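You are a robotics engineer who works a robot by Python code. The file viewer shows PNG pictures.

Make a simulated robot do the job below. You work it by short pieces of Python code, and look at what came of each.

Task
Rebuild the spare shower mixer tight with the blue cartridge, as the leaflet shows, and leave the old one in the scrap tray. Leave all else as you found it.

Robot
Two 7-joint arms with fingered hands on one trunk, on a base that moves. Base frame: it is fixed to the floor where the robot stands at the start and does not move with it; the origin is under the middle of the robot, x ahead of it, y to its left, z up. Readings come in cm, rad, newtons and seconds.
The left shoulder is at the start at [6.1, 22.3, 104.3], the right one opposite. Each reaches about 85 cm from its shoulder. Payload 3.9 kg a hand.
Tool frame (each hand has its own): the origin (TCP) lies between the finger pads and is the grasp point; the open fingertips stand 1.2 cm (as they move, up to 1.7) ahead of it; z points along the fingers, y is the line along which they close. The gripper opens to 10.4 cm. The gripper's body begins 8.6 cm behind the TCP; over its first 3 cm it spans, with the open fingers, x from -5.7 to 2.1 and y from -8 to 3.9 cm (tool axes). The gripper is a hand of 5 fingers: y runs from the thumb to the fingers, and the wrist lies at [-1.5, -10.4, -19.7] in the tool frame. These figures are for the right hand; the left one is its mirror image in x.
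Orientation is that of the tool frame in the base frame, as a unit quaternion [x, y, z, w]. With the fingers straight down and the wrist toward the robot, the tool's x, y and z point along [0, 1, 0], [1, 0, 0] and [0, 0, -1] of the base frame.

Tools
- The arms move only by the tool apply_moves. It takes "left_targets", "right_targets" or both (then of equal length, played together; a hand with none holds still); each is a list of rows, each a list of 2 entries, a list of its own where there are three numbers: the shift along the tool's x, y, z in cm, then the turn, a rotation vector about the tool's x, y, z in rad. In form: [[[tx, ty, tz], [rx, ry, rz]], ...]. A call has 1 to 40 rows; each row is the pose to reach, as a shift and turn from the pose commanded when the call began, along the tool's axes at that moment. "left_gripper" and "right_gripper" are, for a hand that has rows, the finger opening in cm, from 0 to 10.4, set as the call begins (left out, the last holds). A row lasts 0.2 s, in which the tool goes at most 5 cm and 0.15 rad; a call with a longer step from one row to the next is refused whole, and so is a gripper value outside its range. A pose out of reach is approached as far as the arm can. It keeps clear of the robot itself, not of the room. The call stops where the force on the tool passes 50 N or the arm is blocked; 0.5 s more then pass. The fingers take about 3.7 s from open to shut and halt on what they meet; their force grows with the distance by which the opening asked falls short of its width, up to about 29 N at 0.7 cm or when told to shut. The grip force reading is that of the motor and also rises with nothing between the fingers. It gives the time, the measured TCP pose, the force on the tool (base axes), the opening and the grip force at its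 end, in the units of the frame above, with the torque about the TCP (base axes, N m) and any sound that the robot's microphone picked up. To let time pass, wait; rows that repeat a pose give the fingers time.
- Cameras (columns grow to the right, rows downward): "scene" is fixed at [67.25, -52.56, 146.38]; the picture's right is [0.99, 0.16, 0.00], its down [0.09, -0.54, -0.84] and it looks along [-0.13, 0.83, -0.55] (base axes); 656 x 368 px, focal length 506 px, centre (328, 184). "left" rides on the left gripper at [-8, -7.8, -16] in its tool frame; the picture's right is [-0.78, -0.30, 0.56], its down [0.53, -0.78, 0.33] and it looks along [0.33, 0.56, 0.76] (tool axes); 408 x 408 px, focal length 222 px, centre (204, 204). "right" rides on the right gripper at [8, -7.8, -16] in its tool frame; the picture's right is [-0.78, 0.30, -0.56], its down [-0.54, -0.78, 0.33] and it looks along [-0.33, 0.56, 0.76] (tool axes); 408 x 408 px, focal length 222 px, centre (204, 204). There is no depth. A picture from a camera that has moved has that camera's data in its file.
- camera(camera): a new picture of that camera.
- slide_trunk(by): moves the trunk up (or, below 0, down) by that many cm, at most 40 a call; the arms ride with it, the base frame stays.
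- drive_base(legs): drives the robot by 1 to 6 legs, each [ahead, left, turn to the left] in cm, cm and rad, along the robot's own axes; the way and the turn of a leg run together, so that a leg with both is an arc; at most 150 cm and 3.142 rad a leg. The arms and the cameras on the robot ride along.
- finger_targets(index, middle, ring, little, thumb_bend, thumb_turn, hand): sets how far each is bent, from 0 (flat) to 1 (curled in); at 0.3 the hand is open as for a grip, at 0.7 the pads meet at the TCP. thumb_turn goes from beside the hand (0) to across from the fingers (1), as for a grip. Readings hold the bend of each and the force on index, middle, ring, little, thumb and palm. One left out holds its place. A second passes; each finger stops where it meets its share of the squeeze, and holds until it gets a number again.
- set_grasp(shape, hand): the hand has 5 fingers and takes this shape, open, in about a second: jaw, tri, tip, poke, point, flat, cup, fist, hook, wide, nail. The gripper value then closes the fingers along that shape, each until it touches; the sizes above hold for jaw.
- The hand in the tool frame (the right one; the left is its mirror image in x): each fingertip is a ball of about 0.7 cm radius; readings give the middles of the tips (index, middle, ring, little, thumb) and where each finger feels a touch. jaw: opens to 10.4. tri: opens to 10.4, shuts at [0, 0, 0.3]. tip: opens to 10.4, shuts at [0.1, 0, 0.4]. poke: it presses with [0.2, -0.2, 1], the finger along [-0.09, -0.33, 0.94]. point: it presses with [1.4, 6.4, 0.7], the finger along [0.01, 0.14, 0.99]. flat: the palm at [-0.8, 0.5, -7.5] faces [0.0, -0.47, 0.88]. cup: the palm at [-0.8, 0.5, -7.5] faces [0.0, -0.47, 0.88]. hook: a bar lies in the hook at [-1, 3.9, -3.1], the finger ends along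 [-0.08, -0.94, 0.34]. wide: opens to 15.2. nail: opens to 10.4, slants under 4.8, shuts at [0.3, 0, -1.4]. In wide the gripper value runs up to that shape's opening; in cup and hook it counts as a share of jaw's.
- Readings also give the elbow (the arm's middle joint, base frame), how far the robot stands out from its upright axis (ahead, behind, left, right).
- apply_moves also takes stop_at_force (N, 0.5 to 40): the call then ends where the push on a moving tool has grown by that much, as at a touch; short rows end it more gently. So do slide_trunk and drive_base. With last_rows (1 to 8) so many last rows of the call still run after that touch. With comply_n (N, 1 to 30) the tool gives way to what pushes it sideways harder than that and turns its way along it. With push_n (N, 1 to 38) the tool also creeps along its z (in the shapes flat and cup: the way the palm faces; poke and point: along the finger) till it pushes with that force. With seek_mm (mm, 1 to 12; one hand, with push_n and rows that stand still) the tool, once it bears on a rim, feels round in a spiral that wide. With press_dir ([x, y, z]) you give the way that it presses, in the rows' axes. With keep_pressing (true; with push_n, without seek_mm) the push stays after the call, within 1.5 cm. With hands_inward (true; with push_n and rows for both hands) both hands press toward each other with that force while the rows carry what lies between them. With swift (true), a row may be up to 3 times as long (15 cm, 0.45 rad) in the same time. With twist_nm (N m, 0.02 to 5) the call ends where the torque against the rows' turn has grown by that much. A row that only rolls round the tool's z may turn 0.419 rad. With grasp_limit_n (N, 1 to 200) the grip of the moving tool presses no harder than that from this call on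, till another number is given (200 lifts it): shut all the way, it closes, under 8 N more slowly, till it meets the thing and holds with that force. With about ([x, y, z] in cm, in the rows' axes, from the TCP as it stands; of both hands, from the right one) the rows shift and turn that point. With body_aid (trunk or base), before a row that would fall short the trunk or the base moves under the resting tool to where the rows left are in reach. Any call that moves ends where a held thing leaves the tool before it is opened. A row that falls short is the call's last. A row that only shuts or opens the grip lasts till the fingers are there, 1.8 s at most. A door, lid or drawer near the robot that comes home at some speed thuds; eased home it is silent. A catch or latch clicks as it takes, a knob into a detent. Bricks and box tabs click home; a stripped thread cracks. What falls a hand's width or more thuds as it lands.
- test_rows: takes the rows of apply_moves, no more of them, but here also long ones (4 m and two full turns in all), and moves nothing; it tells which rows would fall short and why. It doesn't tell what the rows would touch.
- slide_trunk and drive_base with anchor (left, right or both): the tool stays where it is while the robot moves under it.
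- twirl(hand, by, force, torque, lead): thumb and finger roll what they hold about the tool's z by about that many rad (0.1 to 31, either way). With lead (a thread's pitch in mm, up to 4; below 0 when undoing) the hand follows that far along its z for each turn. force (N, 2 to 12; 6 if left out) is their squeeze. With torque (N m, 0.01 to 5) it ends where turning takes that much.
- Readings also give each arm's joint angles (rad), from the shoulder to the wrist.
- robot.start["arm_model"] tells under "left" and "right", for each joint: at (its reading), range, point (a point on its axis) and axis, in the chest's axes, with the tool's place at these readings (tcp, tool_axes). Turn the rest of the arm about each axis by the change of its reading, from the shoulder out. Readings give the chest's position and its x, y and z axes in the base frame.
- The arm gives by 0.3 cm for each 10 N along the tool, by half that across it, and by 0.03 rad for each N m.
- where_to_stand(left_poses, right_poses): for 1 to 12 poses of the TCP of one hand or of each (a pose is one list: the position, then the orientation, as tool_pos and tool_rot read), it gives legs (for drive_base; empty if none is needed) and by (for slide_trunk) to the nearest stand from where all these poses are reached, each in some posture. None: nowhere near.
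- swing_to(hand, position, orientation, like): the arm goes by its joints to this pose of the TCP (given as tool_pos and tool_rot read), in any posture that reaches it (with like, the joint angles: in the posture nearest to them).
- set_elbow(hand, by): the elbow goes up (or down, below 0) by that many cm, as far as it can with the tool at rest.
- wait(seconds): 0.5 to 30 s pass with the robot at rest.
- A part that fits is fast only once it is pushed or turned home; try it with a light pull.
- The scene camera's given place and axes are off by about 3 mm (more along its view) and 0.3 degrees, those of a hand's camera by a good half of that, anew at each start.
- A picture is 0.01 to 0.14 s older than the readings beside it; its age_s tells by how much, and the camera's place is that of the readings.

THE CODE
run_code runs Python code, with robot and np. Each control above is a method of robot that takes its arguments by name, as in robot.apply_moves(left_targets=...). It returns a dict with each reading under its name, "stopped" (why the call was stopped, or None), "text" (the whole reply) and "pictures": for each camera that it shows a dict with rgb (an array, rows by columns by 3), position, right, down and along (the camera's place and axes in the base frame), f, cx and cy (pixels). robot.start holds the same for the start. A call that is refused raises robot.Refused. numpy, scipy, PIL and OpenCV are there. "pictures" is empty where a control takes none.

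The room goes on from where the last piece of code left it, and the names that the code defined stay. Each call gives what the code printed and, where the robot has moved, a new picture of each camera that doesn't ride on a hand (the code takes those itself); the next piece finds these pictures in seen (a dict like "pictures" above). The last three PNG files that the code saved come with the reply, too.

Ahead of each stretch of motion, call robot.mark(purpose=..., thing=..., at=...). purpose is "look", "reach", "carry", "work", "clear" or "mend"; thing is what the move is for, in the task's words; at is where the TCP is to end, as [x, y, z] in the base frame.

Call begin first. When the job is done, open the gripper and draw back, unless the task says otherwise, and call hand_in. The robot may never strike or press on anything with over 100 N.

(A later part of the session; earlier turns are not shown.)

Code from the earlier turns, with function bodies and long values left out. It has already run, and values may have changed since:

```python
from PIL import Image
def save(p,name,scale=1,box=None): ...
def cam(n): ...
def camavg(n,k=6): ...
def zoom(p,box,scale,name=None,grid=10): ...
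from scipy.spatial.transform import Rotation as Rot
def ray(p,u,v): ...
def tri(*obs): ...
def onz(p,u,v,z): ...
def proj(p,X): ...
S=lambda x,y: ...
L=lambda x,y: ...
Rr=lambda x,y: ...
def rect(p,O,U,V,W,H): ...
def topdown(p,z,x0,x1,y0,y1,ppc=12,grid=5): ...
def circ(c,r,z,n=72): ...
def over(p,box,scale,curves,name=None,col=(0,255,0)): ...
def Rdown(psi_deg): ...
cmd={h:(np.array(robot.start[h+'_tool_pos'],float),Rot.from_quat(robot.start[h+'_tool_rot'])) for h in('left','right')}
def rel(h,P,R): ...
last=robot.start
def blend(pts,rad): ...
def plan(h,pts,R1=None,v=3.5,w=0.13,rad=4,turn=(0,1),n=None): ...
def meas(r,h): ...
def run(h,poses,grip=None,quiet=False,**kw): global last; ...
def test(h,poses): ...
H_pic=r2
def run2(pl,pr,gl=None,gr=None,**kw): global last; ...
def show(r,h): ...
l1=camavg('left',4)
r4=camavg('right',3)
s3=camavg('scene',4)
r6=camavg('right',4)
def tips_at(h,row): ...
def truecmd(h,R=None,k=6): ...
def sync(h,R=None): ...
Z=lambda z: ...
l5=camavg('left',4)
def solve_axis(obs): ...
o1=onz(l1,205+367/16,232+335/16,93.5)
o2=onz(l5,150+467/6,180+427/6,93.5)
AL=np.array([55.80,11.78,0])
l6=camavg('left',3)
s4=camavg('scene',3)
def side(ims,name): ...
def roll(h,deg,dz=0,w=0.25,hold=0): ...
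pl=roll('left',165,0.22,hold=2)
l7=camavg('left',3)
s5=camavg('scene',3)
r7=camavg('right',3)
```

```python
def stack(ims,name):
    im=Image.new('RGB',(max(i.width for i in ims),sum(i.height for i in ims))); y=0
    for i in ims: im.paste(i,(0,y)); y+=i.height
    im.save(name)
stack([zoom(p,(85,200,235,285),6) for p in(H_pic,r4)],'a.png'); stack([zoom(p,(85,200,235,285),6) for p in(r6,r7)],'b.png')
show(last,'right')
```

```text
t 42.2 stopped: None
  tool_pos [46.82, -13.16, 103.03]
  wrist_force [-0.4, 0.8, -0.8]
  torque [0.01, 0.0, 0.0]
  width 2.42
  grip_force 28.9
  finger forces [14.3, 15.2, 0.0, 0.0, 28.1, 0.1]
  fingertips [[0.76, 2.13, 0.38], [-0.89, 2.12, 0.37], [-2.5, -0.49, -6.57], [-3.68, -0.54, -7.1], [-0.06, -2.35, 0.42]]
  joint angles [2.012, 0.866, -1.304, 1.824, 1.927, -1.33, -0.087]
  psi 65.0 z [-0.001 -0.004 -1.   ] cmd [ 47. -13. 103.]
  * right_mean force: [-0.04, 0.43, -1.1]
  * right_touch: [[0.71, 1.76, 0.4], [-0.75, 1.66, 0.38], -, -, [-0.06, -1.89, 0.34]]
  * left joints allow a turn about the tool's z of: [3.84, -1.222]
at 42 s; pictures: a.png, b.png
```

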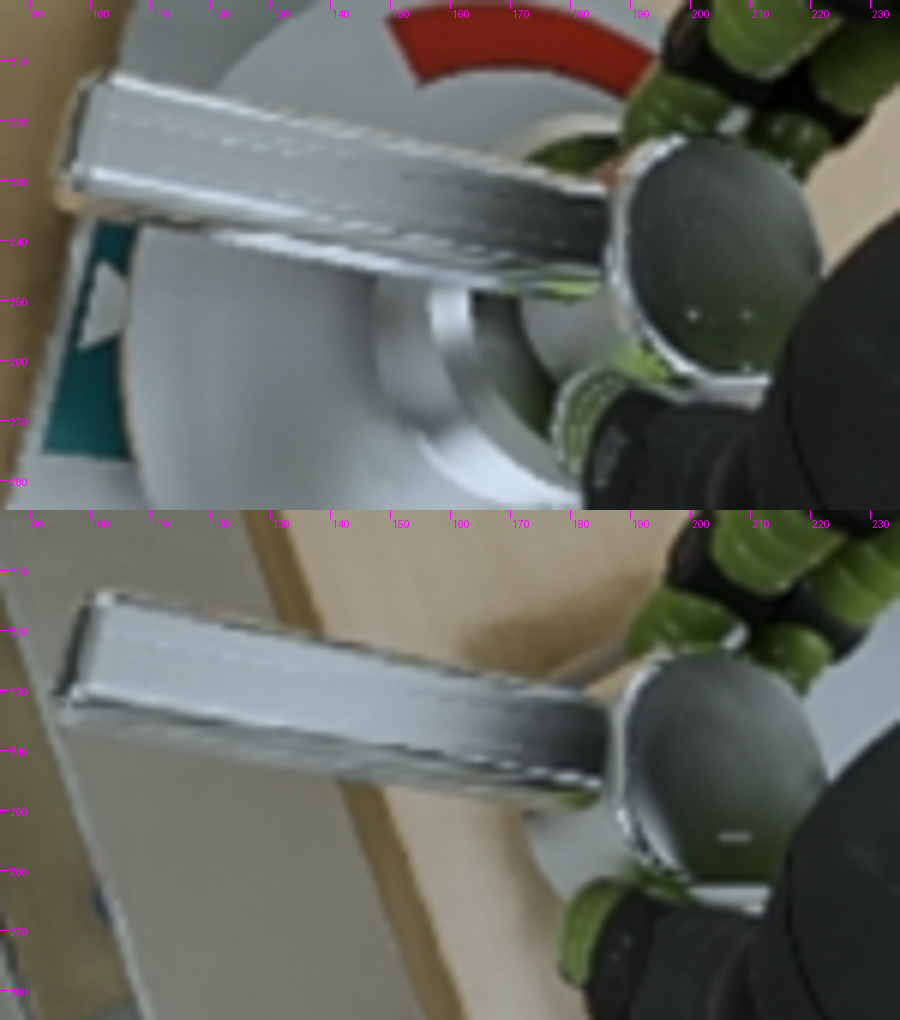

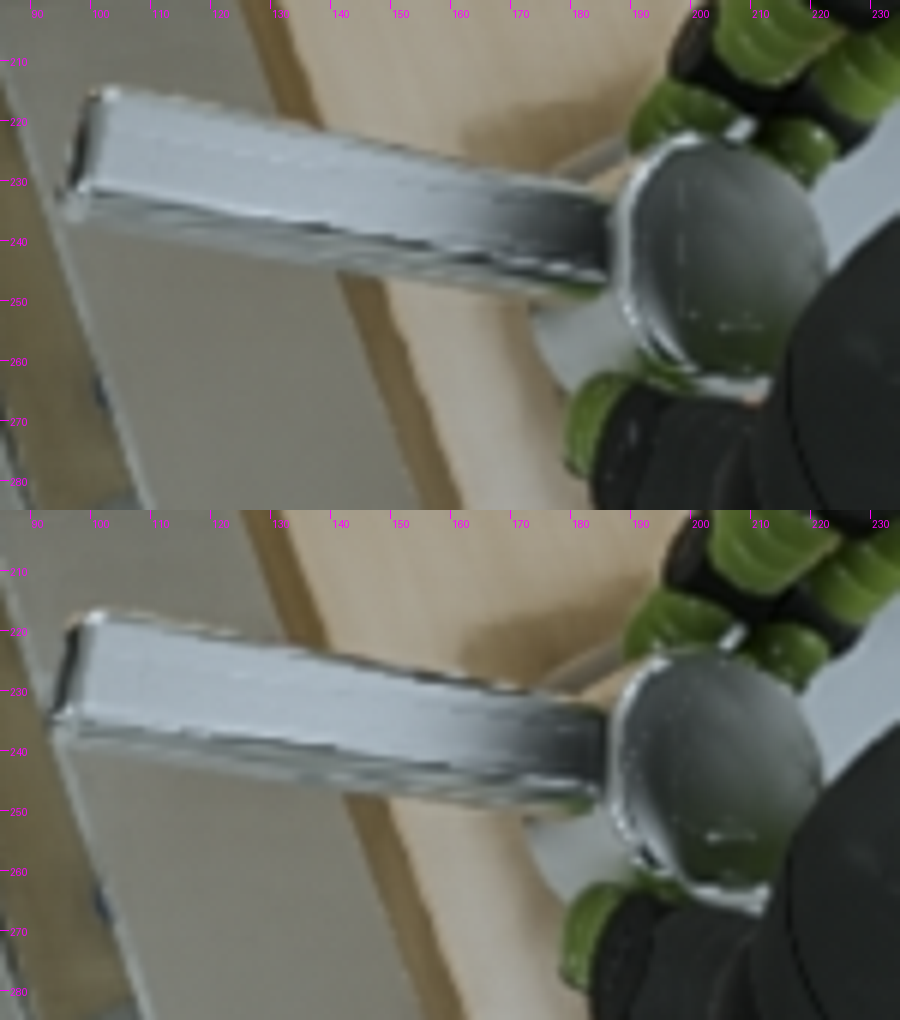

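```python
def brief(r,h='left'):
    R=Rot.from_quat(r[h+'_tool_rot']).as_matrix()
    print('t',r['t'],r['stopped'],'pos',np.array(r[h+'_tool_pos']).tolist(),'cmd',cmd[h][0].round(2),'psi %.1f'%np.degrees(np.arctan2(R[1,1],R[0,1])),'F',np.array(r.get(h+'_mean force',r[h+'_wrist_force'])).tolist(),'T',np.array(r[h+'_torque']).tolist(),'w',r[h+'_width'],'g',r[h+'_grip_force'],[l for l in r['text'].split('\n') if l.startswith('heard')])
def unscrew_stroke(z):
    r=run('left',[cmd['left']],grip=6.2,quiet=True); brief(r)
    r=run('left',roll('left',-180,z-cmd['left'][0][2],w=0.33),quiet=True); brief(r)
    r=run('left',[cmd['left']],grip=0,quiet=True); brief(r)
    r=run('left',roll('left',180,0.25,w=0.3,hold=2),twist_nm=1.0,quiet=True); brief(r)
    return r
r=unscrew_stroke(92.65)
l7=camavg('left',3); s5=camavg('scene',3); r7=camavg('right',3)
side([zoom(l7,(140,160,300,340),4),zoom(s5,(285,200,365,300),7)],'a.png'); zoom(r7,(85,200,235,285),6,'b.png')
```

```text
t 43.8 None pos [55.82, 11.73, 92.58] cmd [55.8  11.78 92.73] psi 69.9 F [0.19, 0.13, -1.82] T [-0.02, 0.01, 0.0] w 6.21 g 0.0 []
t 46.8 None pos [55.71, 11.81, 92.52] cmd [55.8  11.78 92.65] psi -110.0 F [0.6, -0.9, 0.0] T [-0.01, 0.01, 0.01] w 6.21 g 0.0 []
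t 48.3 None pos [55.79, 11.79, 92.42] cmd [55.8  11.78 92.65] psi -109.9 F [-0.06, -0.19, 0.11] T [0.02, -0.01, -0.01] w 3.76 g 29.1 []
t 51.7 None pos [55.74, 11.86, 92.61] cmd [55.8  11.78 92.9 ] psi 69.9 F [0.57, 2.4, -4.74] T [-0.04, 0.03, -0.06] w 3.72 g 28.9 []
at 52 s; pictures: scene, a.png, b.png
```

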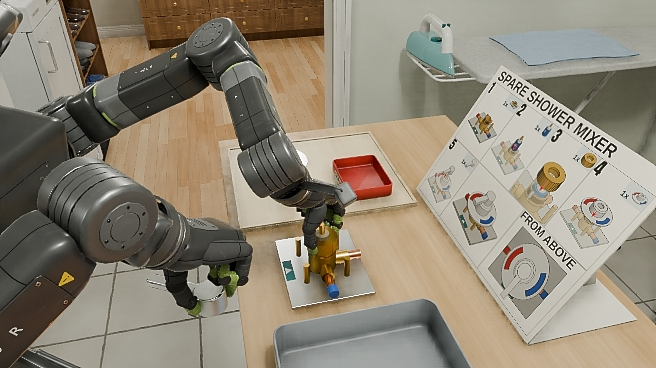

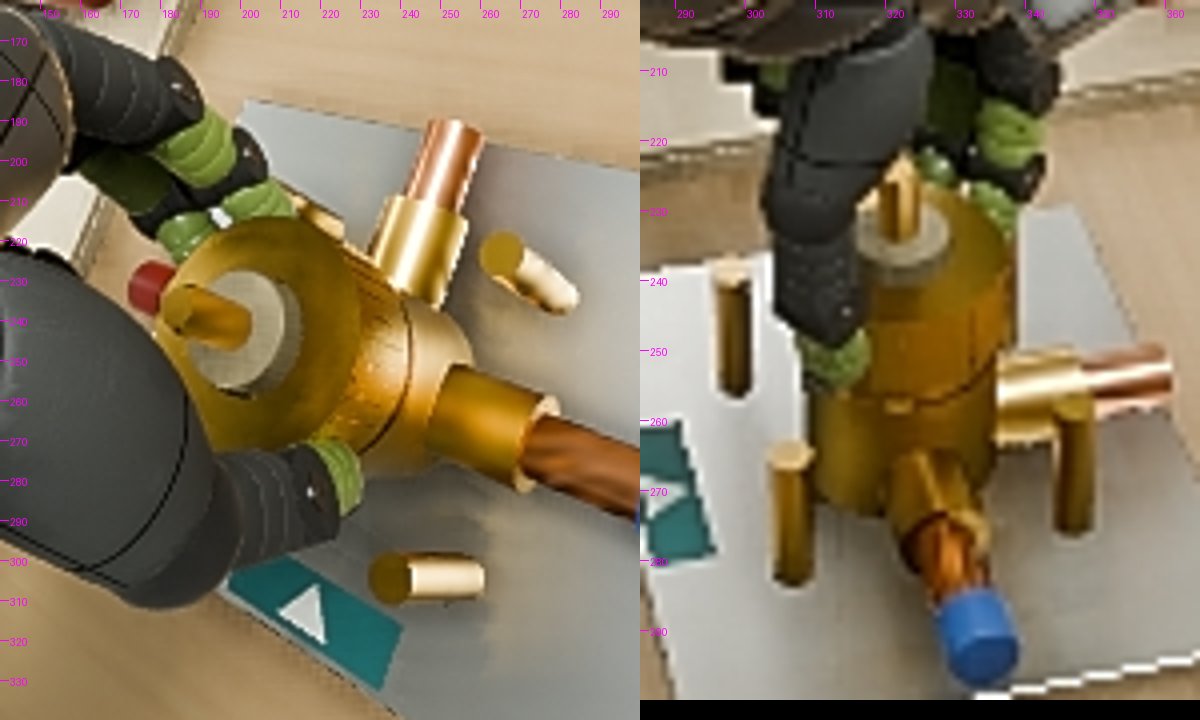

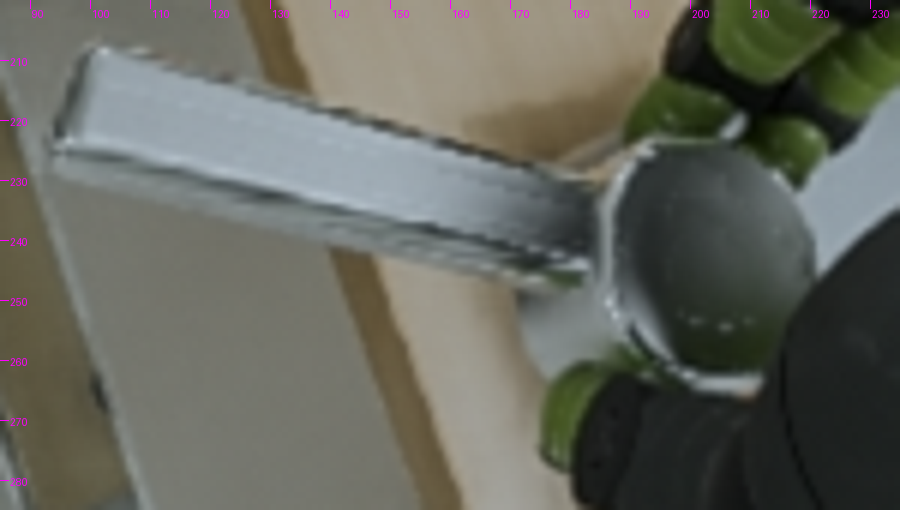

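```python
r=unscrew_stroke(92.7)
l8=camavg('left',3); s6=camavg('scene',3); r8=camavg('right',3)
side([zoom(l7,(170,200,260,290),7),zoom(l8,(170,200,260,290),7)],'a.png'); side([zoom(p,(300,215,345,275),10) for p in (s3,s5,s6)],'b.png'); zoom(r8,(85,200,235,285),6,'c.png')
```

```text
t 53.7 None pos [55.86, 11.75, 92.57] cmd [55.8  11.78 92.9 ] psi 69.9 F [-0.3, 0.39, -0.24] T [0.04, 0.02, -0.02] w 6.26 g 0.0 []
t 56.7 None pos [55.68, 11.87, 92.58] cmd [55.8  11.78 92.7 ] psi -110.4 F [-0.1, -0.2, 0.4] T [0.0, 0.01, -0.04] w 6.26 g 0.0 []
t 58.2 None pos [55.69, 11.9, 92.53] cmd [55.8  11.78 92.7 ] psi -110.2 F [-0.11, -0.22, -0.04] T [0.04, 0.02, -0.03] w 3.92 g 29.2 []
t 61.6 None pos [55.78, 11.87, 92.72] cmd [55.8  11.78 92.95] psi 69.7 F [-2.18, 1.25, -4.07] T [-0.08, 0.06, -0.06] w 3.67 g 29.2 []
at 62 s; pictures: scene, a.png, b.png, c.png
```

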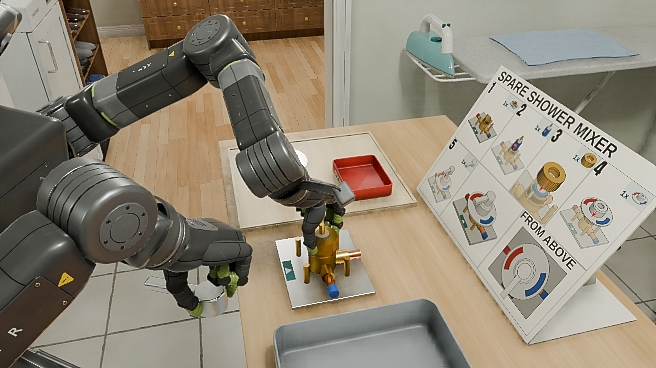

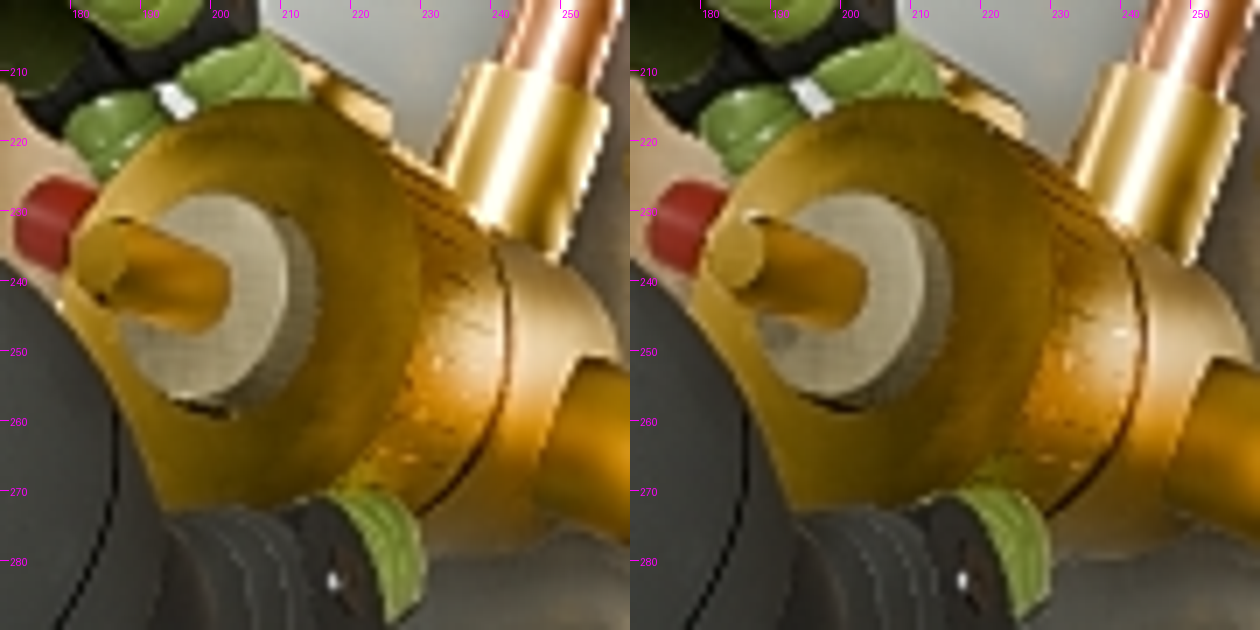

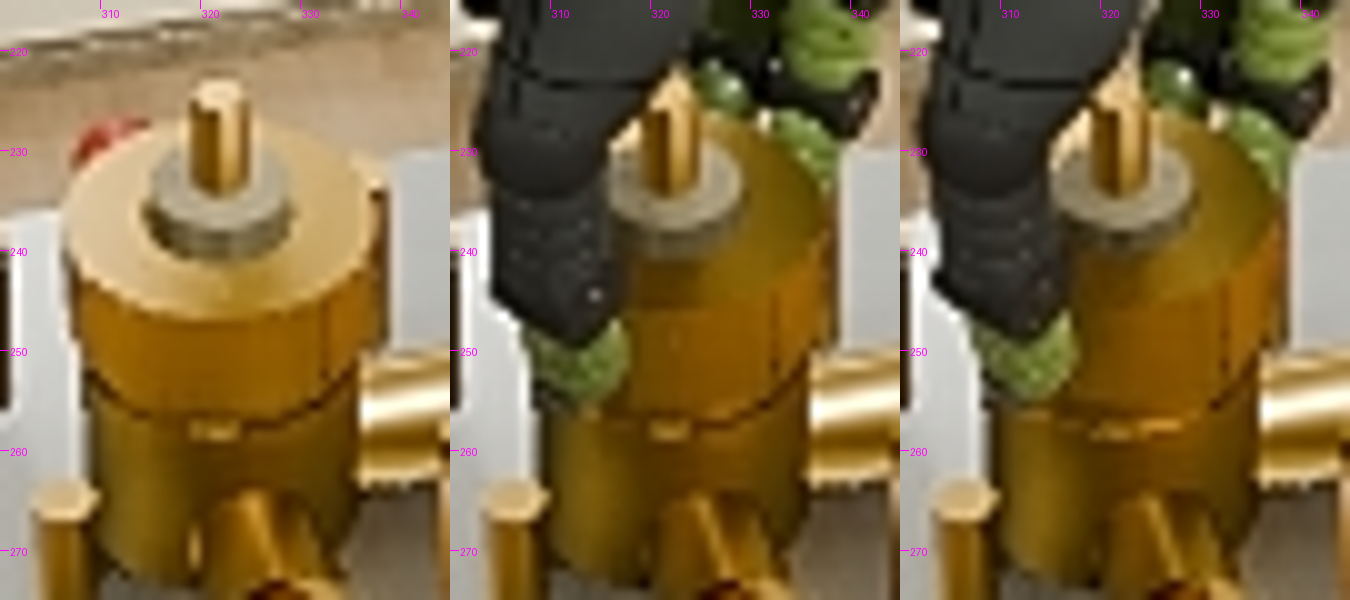

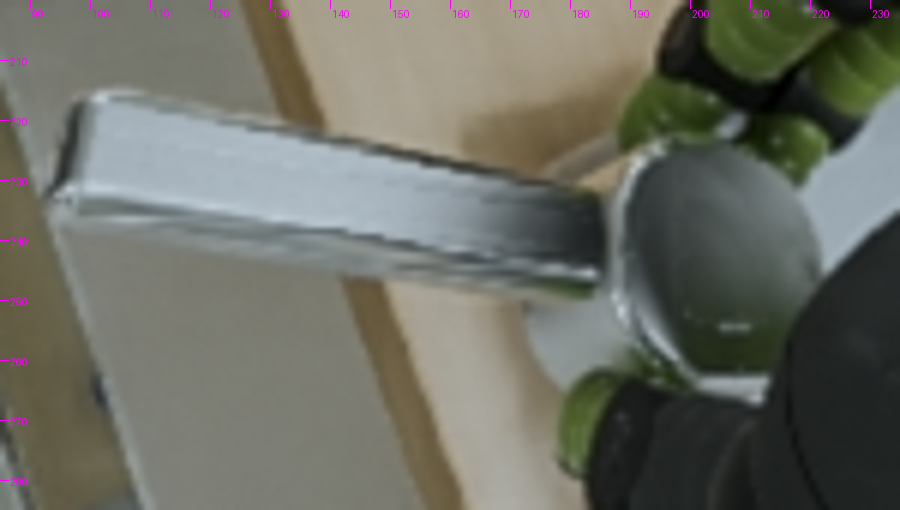

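```python
strokes=3
for i in range(2):
    r=unscrew_stroke(92.7+0.07*(strokes-2)); strokes+=1
    if r['stopped'] or r['left_mean force'][2]>-2.6 or 'heard' in r['text']: break
print(strokes)
l9=camavg('left',3); s7=camavg('scene',3); r8=camavg('right',3)
side([zoom(l8,(170,200,260,290),7),zoom(l9,(170,200,260,290),7)],'a.png'); side([zoom(p,(300,215,345,275),10) for p in (s3,s6,s7)],'b.png'); zoom(r8,(85,200,235,285),6,'c.png')
```

```text
t 63.6 None pos [55.77, 11.86, 92.71] cmd [55.8  11.78 92.95] psi 69.7 F [-0.16, 0.27, -0.22] T [0.0, -0.04, 0.01] w 6.28 g 0.1 []
t 66.8 None pos [55.74, 11.93, 92.75] cmd [55.8  11.78 92.77] psi -110.1 F [-0.2, 0.2, 0.9] T [0.03, 0.01, -0.04] w 6.24 g 0.1 []
t 68.5 None pos [55.76, 11.94, 92.75] cmd [55.8  11.78 92.77] psi -110.1 F [-0.26, -0.72, 0.06] T [0.0, 0.0, -0.01] w 3.78 g 29.2 []
t 71.9 None pos [55.78, 11.77, 92.71] cmd [55.8  11.78 93.02] psi 70.4 F [4.84, -0.07, -3.13] T [-0.02, 0.0, -0.03] w 3.67 g 28.6 []
t 74.7 None pos [55.79, 11.76, 92.68] cmd [55.8  11.78 93.02] psi 70.7 F [0.38, 0.37, 0.33] T [-0.03, -0.03, 0.01] w 6.25 g 0.0 []
t 77.8 None pos [55.85, 11.88, 92.79] cmd [55.8  11.78 92.84] psi -110.3 F [0.8, -0.5, 0.6] T [0.03, 0.04, 0.0] w 6.22 g 0.0 []
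t 79.4 None pos [55.87, 11.89, 92.79] cmd [55.8  11.78 92.84] psi -110.0 F [0.21, -0.04, 0.02] T [0.06, 0.0, 0.0] w 3.83 g 29.1 []
t 82.7 None pos [55.76, 11.96, 92.71] cmd [55.8  11.78 93.09] psi 69.9 F [-3.03, 1.79, -2.58] T [-0.02, 0.03, -0.02] w 3.7 g 29.2 []
5
at 83 s; pictures: scene, a.png, b.png, c.png
```

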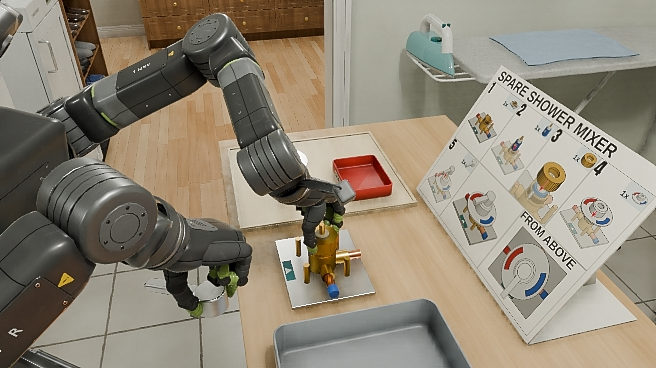

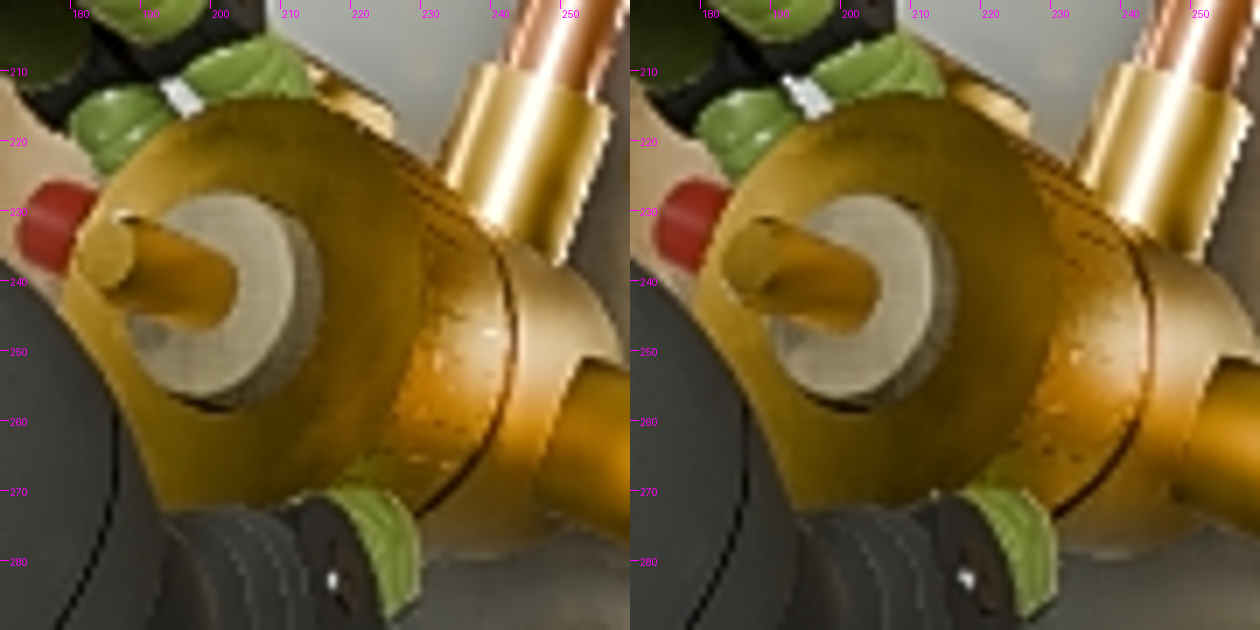

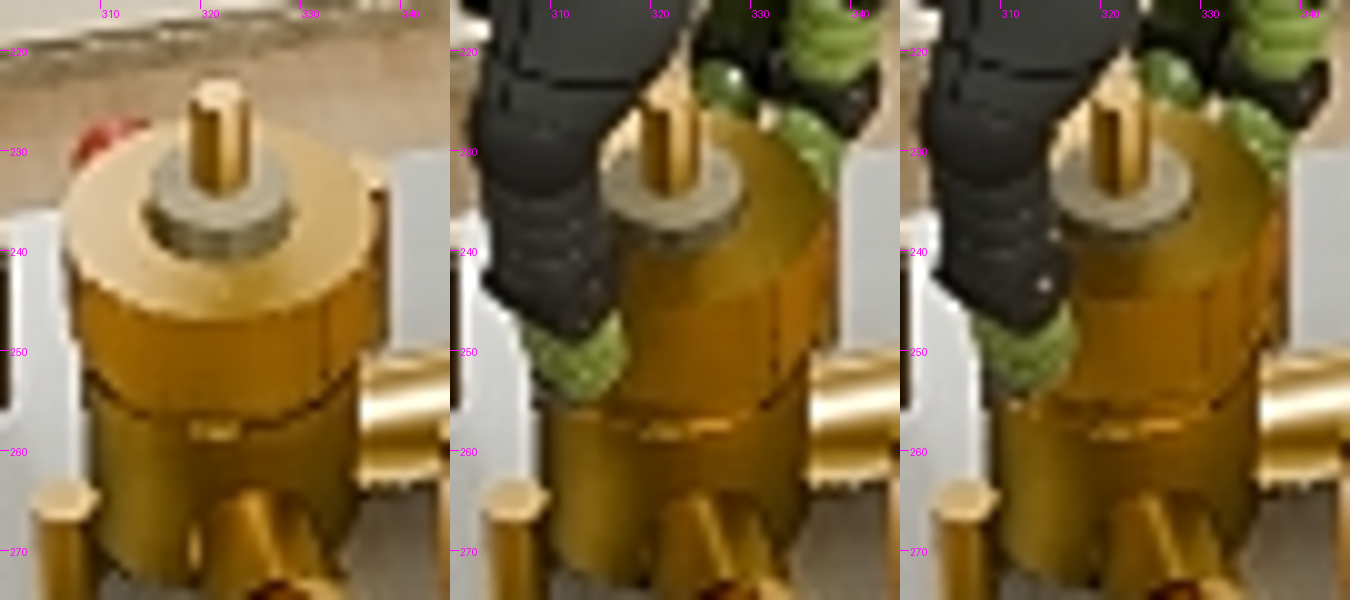

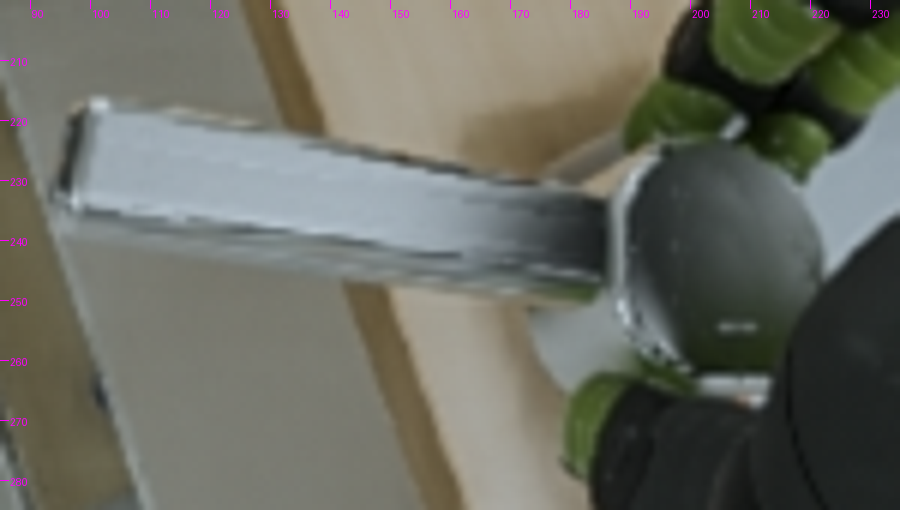

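```python
p0,R0=cmd['left']
r=run('left',[(p0+Z(0.15*i),R0) for i in range(1,8)],stop_at_force=4,quiet=True); brief(r)
if r['stopped']: sync('left',R0)
print(cmd['left'][0])
l9b=camavg('left',3); s7b=camavg('scene',3)
side([zoom(l9b,(170,200,260,290),7),zoom(s7b,(300,215,345,275),10)],'a.png')
```

```text
t 84.1 stopped in row 4 (left hand): the force on the tool changed by as much as was asked; the commanded pose now lies on the row's line, as far along as the tool got pos [55.71, 12.0, 92.69] cmd [55.71 12.   92.69] psi 69.7 F [-2.4, 0.0, 0.4] T [-0.06, 0.0, -0.04] w 3.68 g 29.1 []
[55.77626467 11.78630277 92.92257911]
at 84 s; pictures: scene, a.png
```

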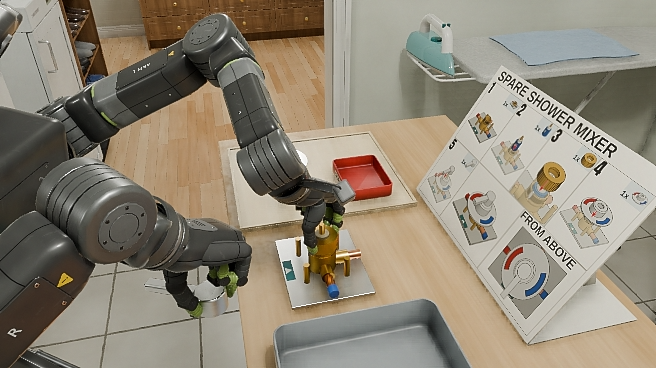

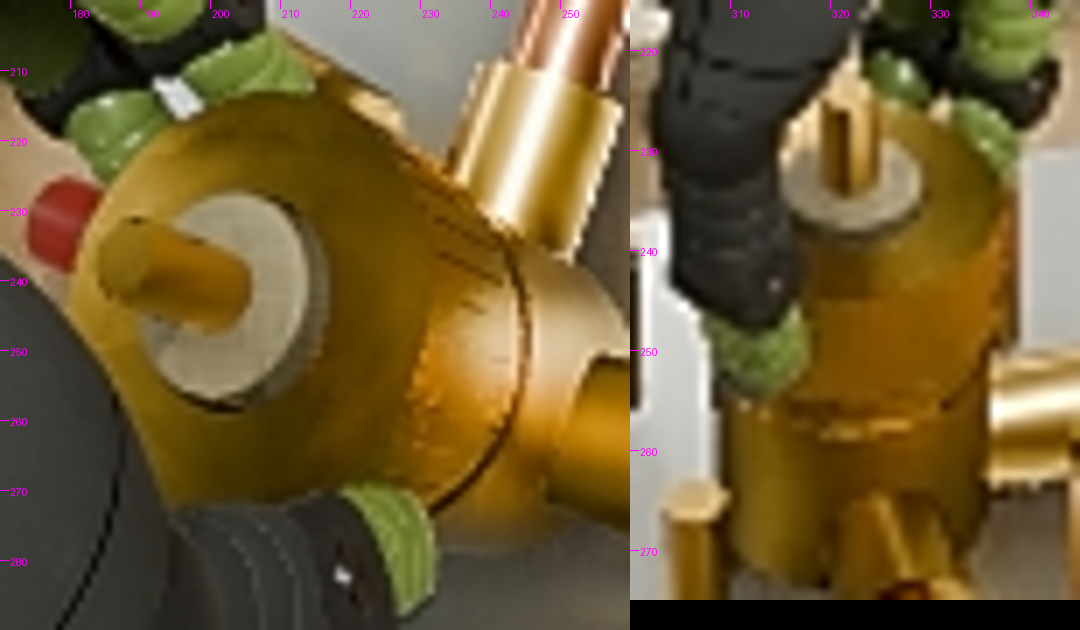

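```python
def unscrew_stroke(z,lift=0.38):
    r=run('left',[cmd['left']],grip=6.2,quiet=True)
    r=run('left',plan('left',[AL+Z(z)],np.pi,w=0.33),quiet=True); brief(r)
    r=run('left',[cmd['left']],grip=0,quiet=True); brief(r)
    r=run('left',roll('left',180,lift,w=0.3,hold=2),twist_nm=1.0,quiet=True); brief(r)
    return r
for i in range(2):
    r=unscrew_stroke(92.85+0.05*(strokes-5)); strokes+=1
    if r['stopped'] or r['left_mean force'][2]>-2.6 or 'heard' in r['text']: break
print(strokes)
l9=camavg('left',3); s7=camavg('scene',3); r8=camavg('right',3)
side([zoom(l9,(170,200,260,290),7),zoom(s7,(300,215,345,275),10)],'a.png'); zoom(r8,(85,200,235,285),6,'c.png')
```

```text
t 88.7 None pos [55.81, 11.9, 92.81] cmd [55.8  11.78 92.85] psi -110.0 F [-0.5, -0.9, 0.2] T [0.0, 0.01, -0.01] w 6.21 g 0.0 []
t 90.2 None pos [55.84, 11.95, 92.8] cmd [55.8  11.78 92.85] psi -109.8 F [-0.21, 0.08, 0.0] T [0.03, 0.0, 0.0] w 3.81 g 29.2 []
t 93.6 None pos [55.76, 11.74, 92.97] cmd [55.8  11.78 93.23] psi 70.2 F [-2.74, 2.02, -0.32] T [0.03, 0.01, -0.05] w 3.66 g 29.6 []
6
at 94 s; pictures: scene, a.png, c.png
```

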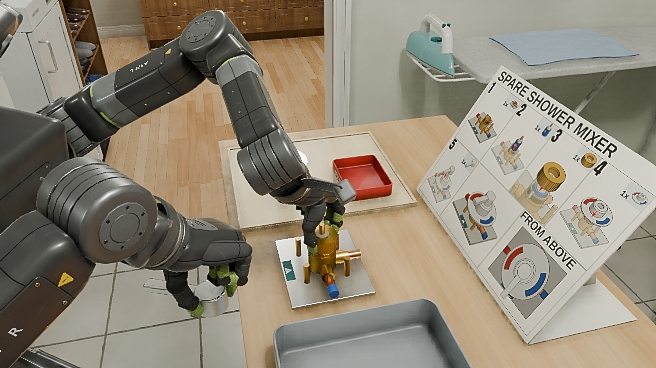

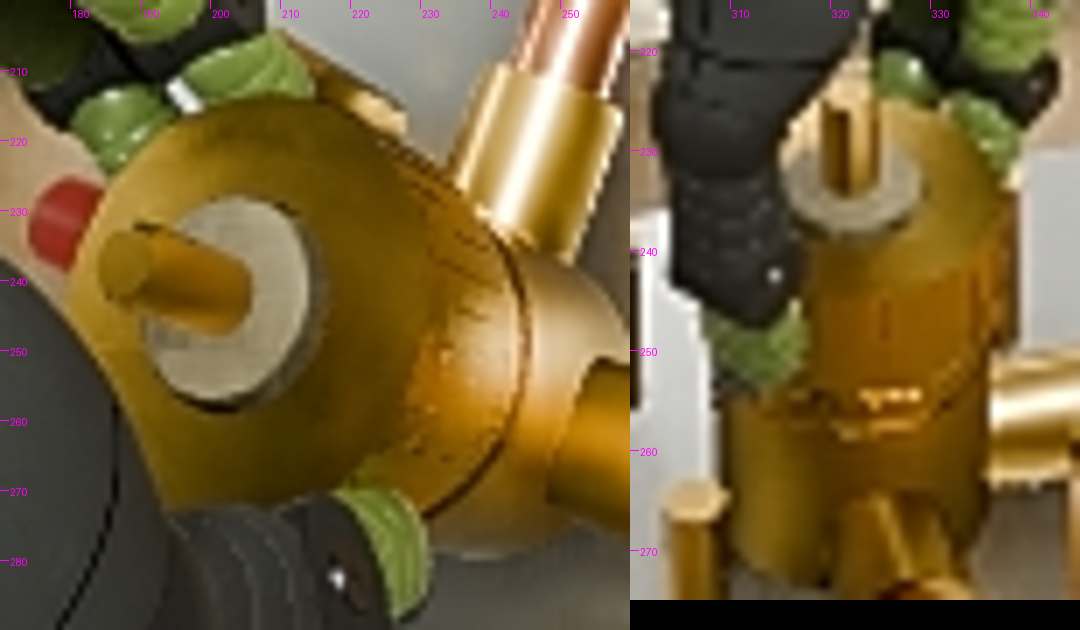

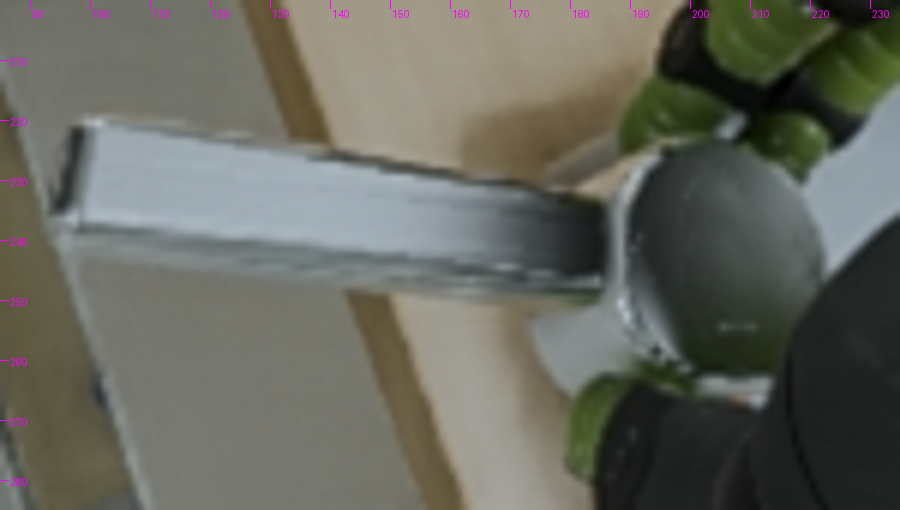

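```python
N_cmd=cmd['left']; N_meas=meas(last,'left'); N_pic=l9
QN=np.array([66.5,21.5,0])
robot.mark(purpose='carry',thing='brass nut, to the table beside the mixer',at=list(QN+Z(88.2)))
p0,R0=cmd['left']
r=run('left',[(p0+[-.05,.04,0.4*i],R0) for i in range(1,6)],stop_at_force=6,quiet=True); brief(r)
if r['stopped']: sync('left',R0)
else:
    l10=camavg('left',3); s8=camavg('scene',3)
    side([zoom(l10,(170,200,260,290),7),zoom(s8,(300,205,345,275),9)],'a.png')
    pl=plan('left',[AL+Z(101.5),QN+Z(100),QN+Z(89.6)],Rdown(20),rad=[3.5,5],turn=(.1,.9)); test('left',pl)
    r=run('left',pl,quiet=True); brief(r)
    if not r['stopped']:
        r=run('left',[(QN+Z(89.6-0.25*i),Rdown(20)) for i in range(1,10)],stop_at_force=3,quiet=True); brief(r); sync('left',Rdown(20))
    l11=camavg('left',3); s9=camavg('scene',4); r9=camavg('right',4); save(l11,'b.png',2)
    side([zoom(s9,(295,215,350,280),10),zoom(r9,(165,100,230,165),10)],'c.png')
```

```text
t 94.7 stopped in row 3 (left hand): the force on the tool changed by as much as was asked; the commanded pose now lies on the row's line, as far along as the tool got pos [55.73, 11.74, 92.96] cmd [55.73 11.74 92.96] psi 70.2 F [-2.8, 2.9, 0.1] T [-0.01, 0.04, -0.05] w 3.65 g 28.7 []
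at 95 s; pictures: scene
```

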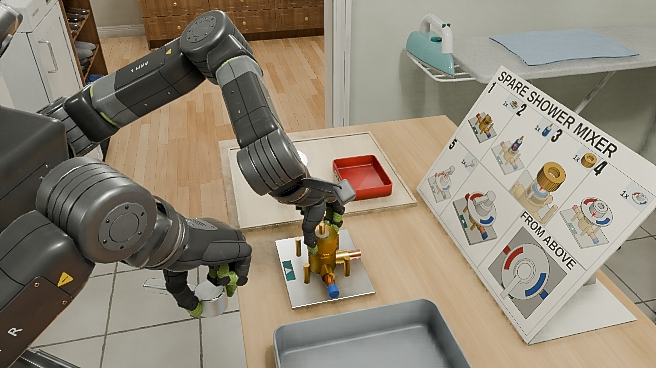

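```python
robot.mark(purpose='work',thing='unscrew the brass nut',at=list(AL+Z(93.2)))
def unscrew_stroke(z):
    r=run('left',[cmd['left']],grip=6.2,quiet=True)
    r=run('left',plan('left',[AL+Z(z)],np.pi,w=0.33),quiet=True); brief(r)
    r=run('left',[cmd['left']],grip=0,quiet=True); brief(r)
    pl=roll('left',180,0,w=0.3)
    r=run('left',pl,push_n=4,press_dir=[0,0,-1],quiet=True); sync('left',pl[-1][1]); show(r,'left')
    return r
r=unscrew_stroke(92.95); strokes+=1
l9=camavg('left',3); s7=camavg('scene',3); r8=camavg('right',3)
side([zoom(l9,(170,200,260,290),7),zoom(s7,(300,205,345,275),9)],'a.png'); zoom(r8,(85,200,235,285),6,'c.png')
```

```text
t 99.3 None pos [55.94, 11.78, 92.82] cmd [55.8  11.78 92.95] psi -110.3 F [-0.2, -0.4, -0.1] T [0.01, -0.05, 0.01] w 6.32 g 0.0 []
t 100.9 None pos [55.99, 11.82, 92.8] cmd [55.8  11.78 92.95] psi -109.9 F [0.05, 0.02, -0.08] T [0.03, 0.0, -0.02] w 3.93 g 29.3 []
t 104.2 stopped: None
  tool_pos [55.82, 11.77, 93.02]
  wrist_force [-2.5, -0.1, -4.3]
  torque [-0.04, 0.01, -0.04]
  width 3.66
  grip_force 28.8
  finger forces [13.4, 14.1, 0.0, 0.1, 28.5, 0.0]
  fingertips [[-0.84, 2.84, 0.37], [0.93, 2.77, 0.46], [2.59, -0.57, -6.45], [3.73, -0.45, -6.96], [0.26, -3.03, 0.29]]
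  joint angles [2.101, 0.278, -1.784, 1.482, 1.44, -1.948, 2.306]
  psi 70.1 z [ 0.009  0.003 -1.   ] cmd [55.86 11.81 93.2 ]
  * left_touch: [[-0.69, 2.5, 0.44], [0.88, 2.44, 0.39], -, -, [0.2, -2.53, 0.26]]
  * left joints allow a turn about the tool's z of: [3.84, -1.222]
at 104 s; pictures: scene, a.png, c.png
```

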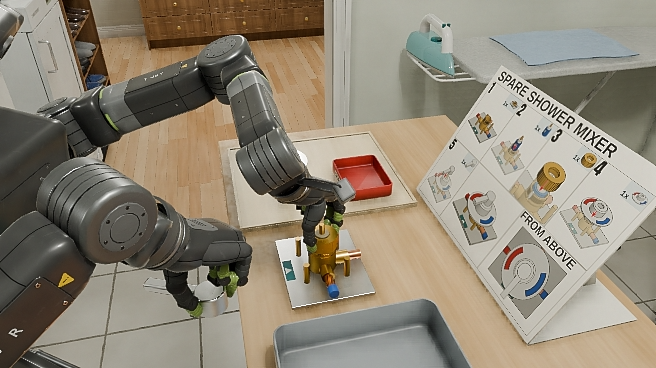

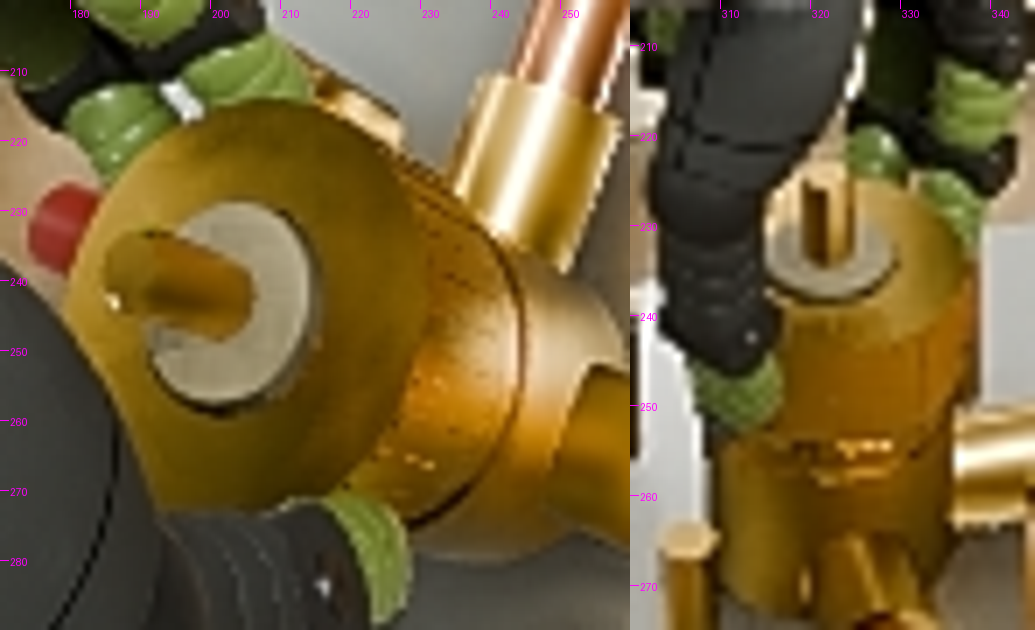

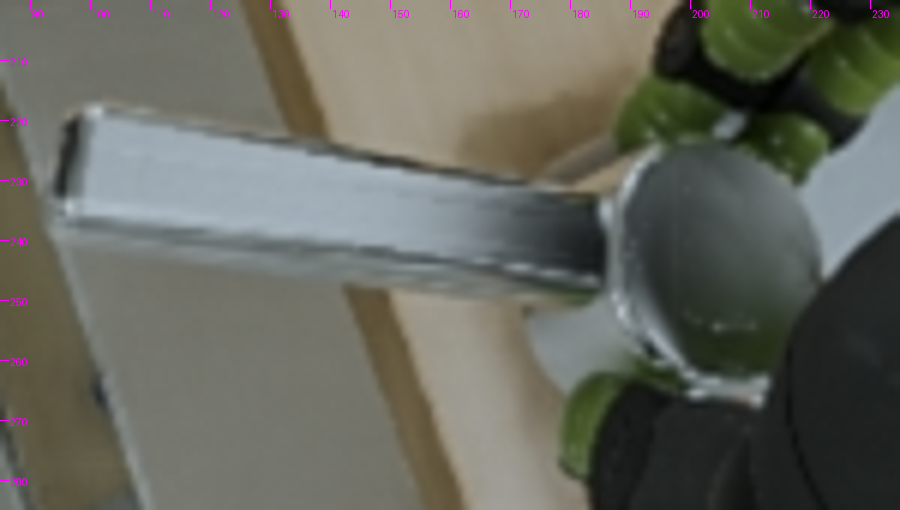

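```python
def truerot(h,D=60):
    M=np.zeros((3,3))
    for i in range(3):
        d=np.zeros(3); d[i]=D
        M[:,i]=(tips_at(h,[list(d),[0,0,0]])-tips_at(h,[list(-d),[0,0,0]])).mean(0)/(2*D)
    assert abs(np.linalg.det(M)-1)<0.01,M
    return Rot.from_matrix(M)
def sync(h,R=None):
    Rt=truerot(h)
    if R is not None:
        e=(Rt*R.inv()).as_rotvec()
        if np.linalg.norm(e)>0.003: print('  rot diff',e.round(4))
    cmd[h]=(truecmd(h,Rt),Rt)
import time; t0=time.time()
sync('left',Rdown(70)); print(cmd['left'][0],time.time()-t0)
print('right',(truerot('right')*Rdown(65).inv()).as_rotvec().round(4))
```

```text
[55.8604407  11.81562658 93.21112541] 6.832814455032349
right [-0.0038 -0.0001  0.0006]
at 104 s; pictures: scene
```

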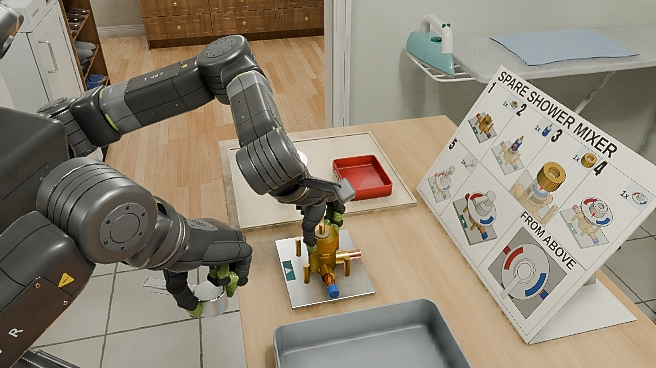

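```python
def turn_to(psi0,psi1,P1,w=0.3):
    pl=plan('left',[P1],-np.radians(psi1-psi0),w=w); R0=cmd['left'][1]
    return [(p,Rdown(psi0)*(R0.inv()*R)) for p,R in pl]
def unscrew_stroke(z):
    r=run('left',[cmd['left']],grip=6.2,quiet=True)
    r=run('left',turn_to(70,-110,AL+Z(z),w=0.33),quiet=True); brief(r)
    r=run('left',[cmd['left']],grip=0,quiet=True); brief(r)
    pl=turn_to(-110,70,AL+Z(z))
    r=run('left',pl,push_n=4,press_dir=[0,0,-1],quiet=True); cmd['left']=(truecmd('left',Rdown(70),3),Rdown(70)); brief(r)
    return r
for i in range(3):
    z=93.0+0.07*(strokes-7); r=unscrew_stroke(z); strokes+=1
    if r['stopped'] or r['left_tool_pos'][2]>z+0.4 or 'heard' in r['text'] or r['left_wrist_force'][2]>-2: break
print(strokes)
l9=camavg('left',3); s7=camavg('scene',3); r8=camavg('right',3)
side([zoom(l9,(170,200,260,290),7),zoom(s7,(300,205,345,275),9)],'a.png'); zoom(r8,(85,200,235,285),6,'c.png')
```

```text
t 109.6 None pos [55.78, 11.81, 93.0] cmd [55.8  11.78 93.  ] psi -109.9 F [0.6, -0.6, 0.2] T [-0.02, 0.01, -0.02] w 6.3 g 0.0 []
t 111.4 None pos [55.77, 11.86, 93.0] cmd [55.8  11.78 93.  ] psi -109.9 F [-0.21, 0.09, -0.19] T [0.09, -0.03, -0.02] w 3.81 g 28.8 []
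t 114.7 None pos [55.82, 11.85, 93.25] cmd [55.77 11.83 93.21] psi 70.1 F [-0.3, -0.5, -1.2] T [-0.01, 0.01, -0.01] w 3.75 g 29.2 []
8
at 115 s; pictures: scene, a.png, c.png
```

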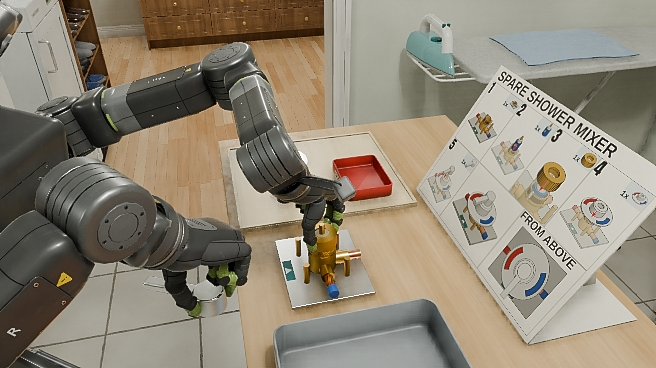

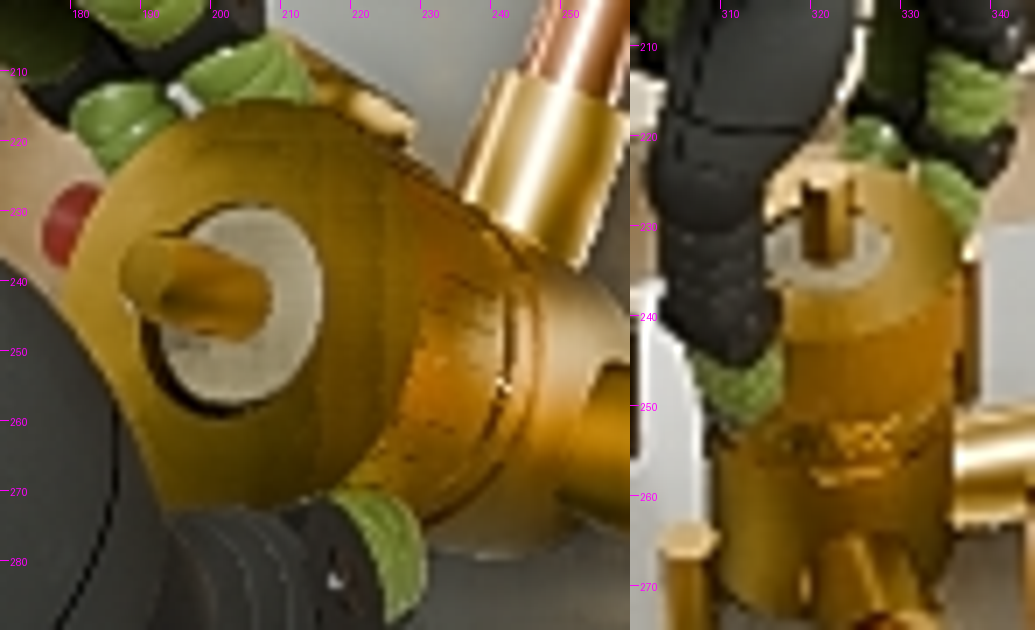

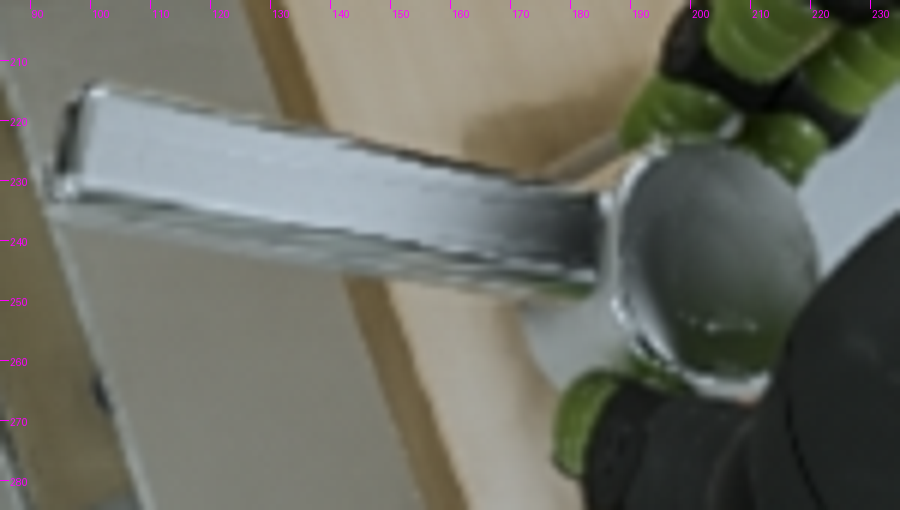

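```python
N_cmd=cmd['left']; N_meas=meas(last,'left'); N_pic=l9
robot.mark(purpose='carry',thing='brass nut, to the table beside the mixer',at=list(QN+Z(88.2)))
p0,R0=cmd['left']
r=run('left',[(p0+[0,0,0.4*i],R0) for i in range(1,4)],stop_at_force=6,quiet=True); brief(r)
if r['stopped']: sync('left',R0)
else:
    pl=plan('left',[AL+Z(101.5),QN+Z(100),QN+Z(89.4)],Rdown(20),rad=[3.5,5],turn=(.1,.9))
    r=run('left',pl,quiet=True); brief(r)
    if not r['stopped']:
        r=run('left',[(QN+Z(89.4-0.25*i),Rdown(20)) for i in range(1,10)],stop_at_force=3,quiet=True); brief(r); sync('left',Rdown(20))
    l11=camavg('left',3); s9=camavg('scene',4); r9=camavg('right',4); save(l11,'b.png',2)
    side([zoom(s9,(295,215,350,280),10),zoom(r9,(165,100,230,165),10)],'c.png')
```

```text
t 115.9 None pos [55.65, 11.73, 94.34] cmd [55.77 11.83 94.41] psi 70.0 F [0.0, -0.7, -0.8] T [0.0, -0.03, 0.0] w 3.75 g 29.6 []
t 118.5 None pos [66.36, 21.31, 89.37] cmd [66.5 21.5 89.4] psi 20.2 F [-0.5, 0.5, -1.2] T [0.02, 0.01, 0.01] w 3.68 g 28.6 []
t 121.0 stopped in row 9 (left hand): the force on the tool changed by as much as was asked; the commanded pose now lies on the row's line, as far along as the tool got pos [66.51, 21.43, 87.43] cmd [66.51 21.43 87.43] psi 20.2 F [0.5, 0.6, 0.5] T [-0.04, 0.01, 0.01] w 3.68 g 29.2 []
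at 121 s; pictures: scene, b.png, c.png
```

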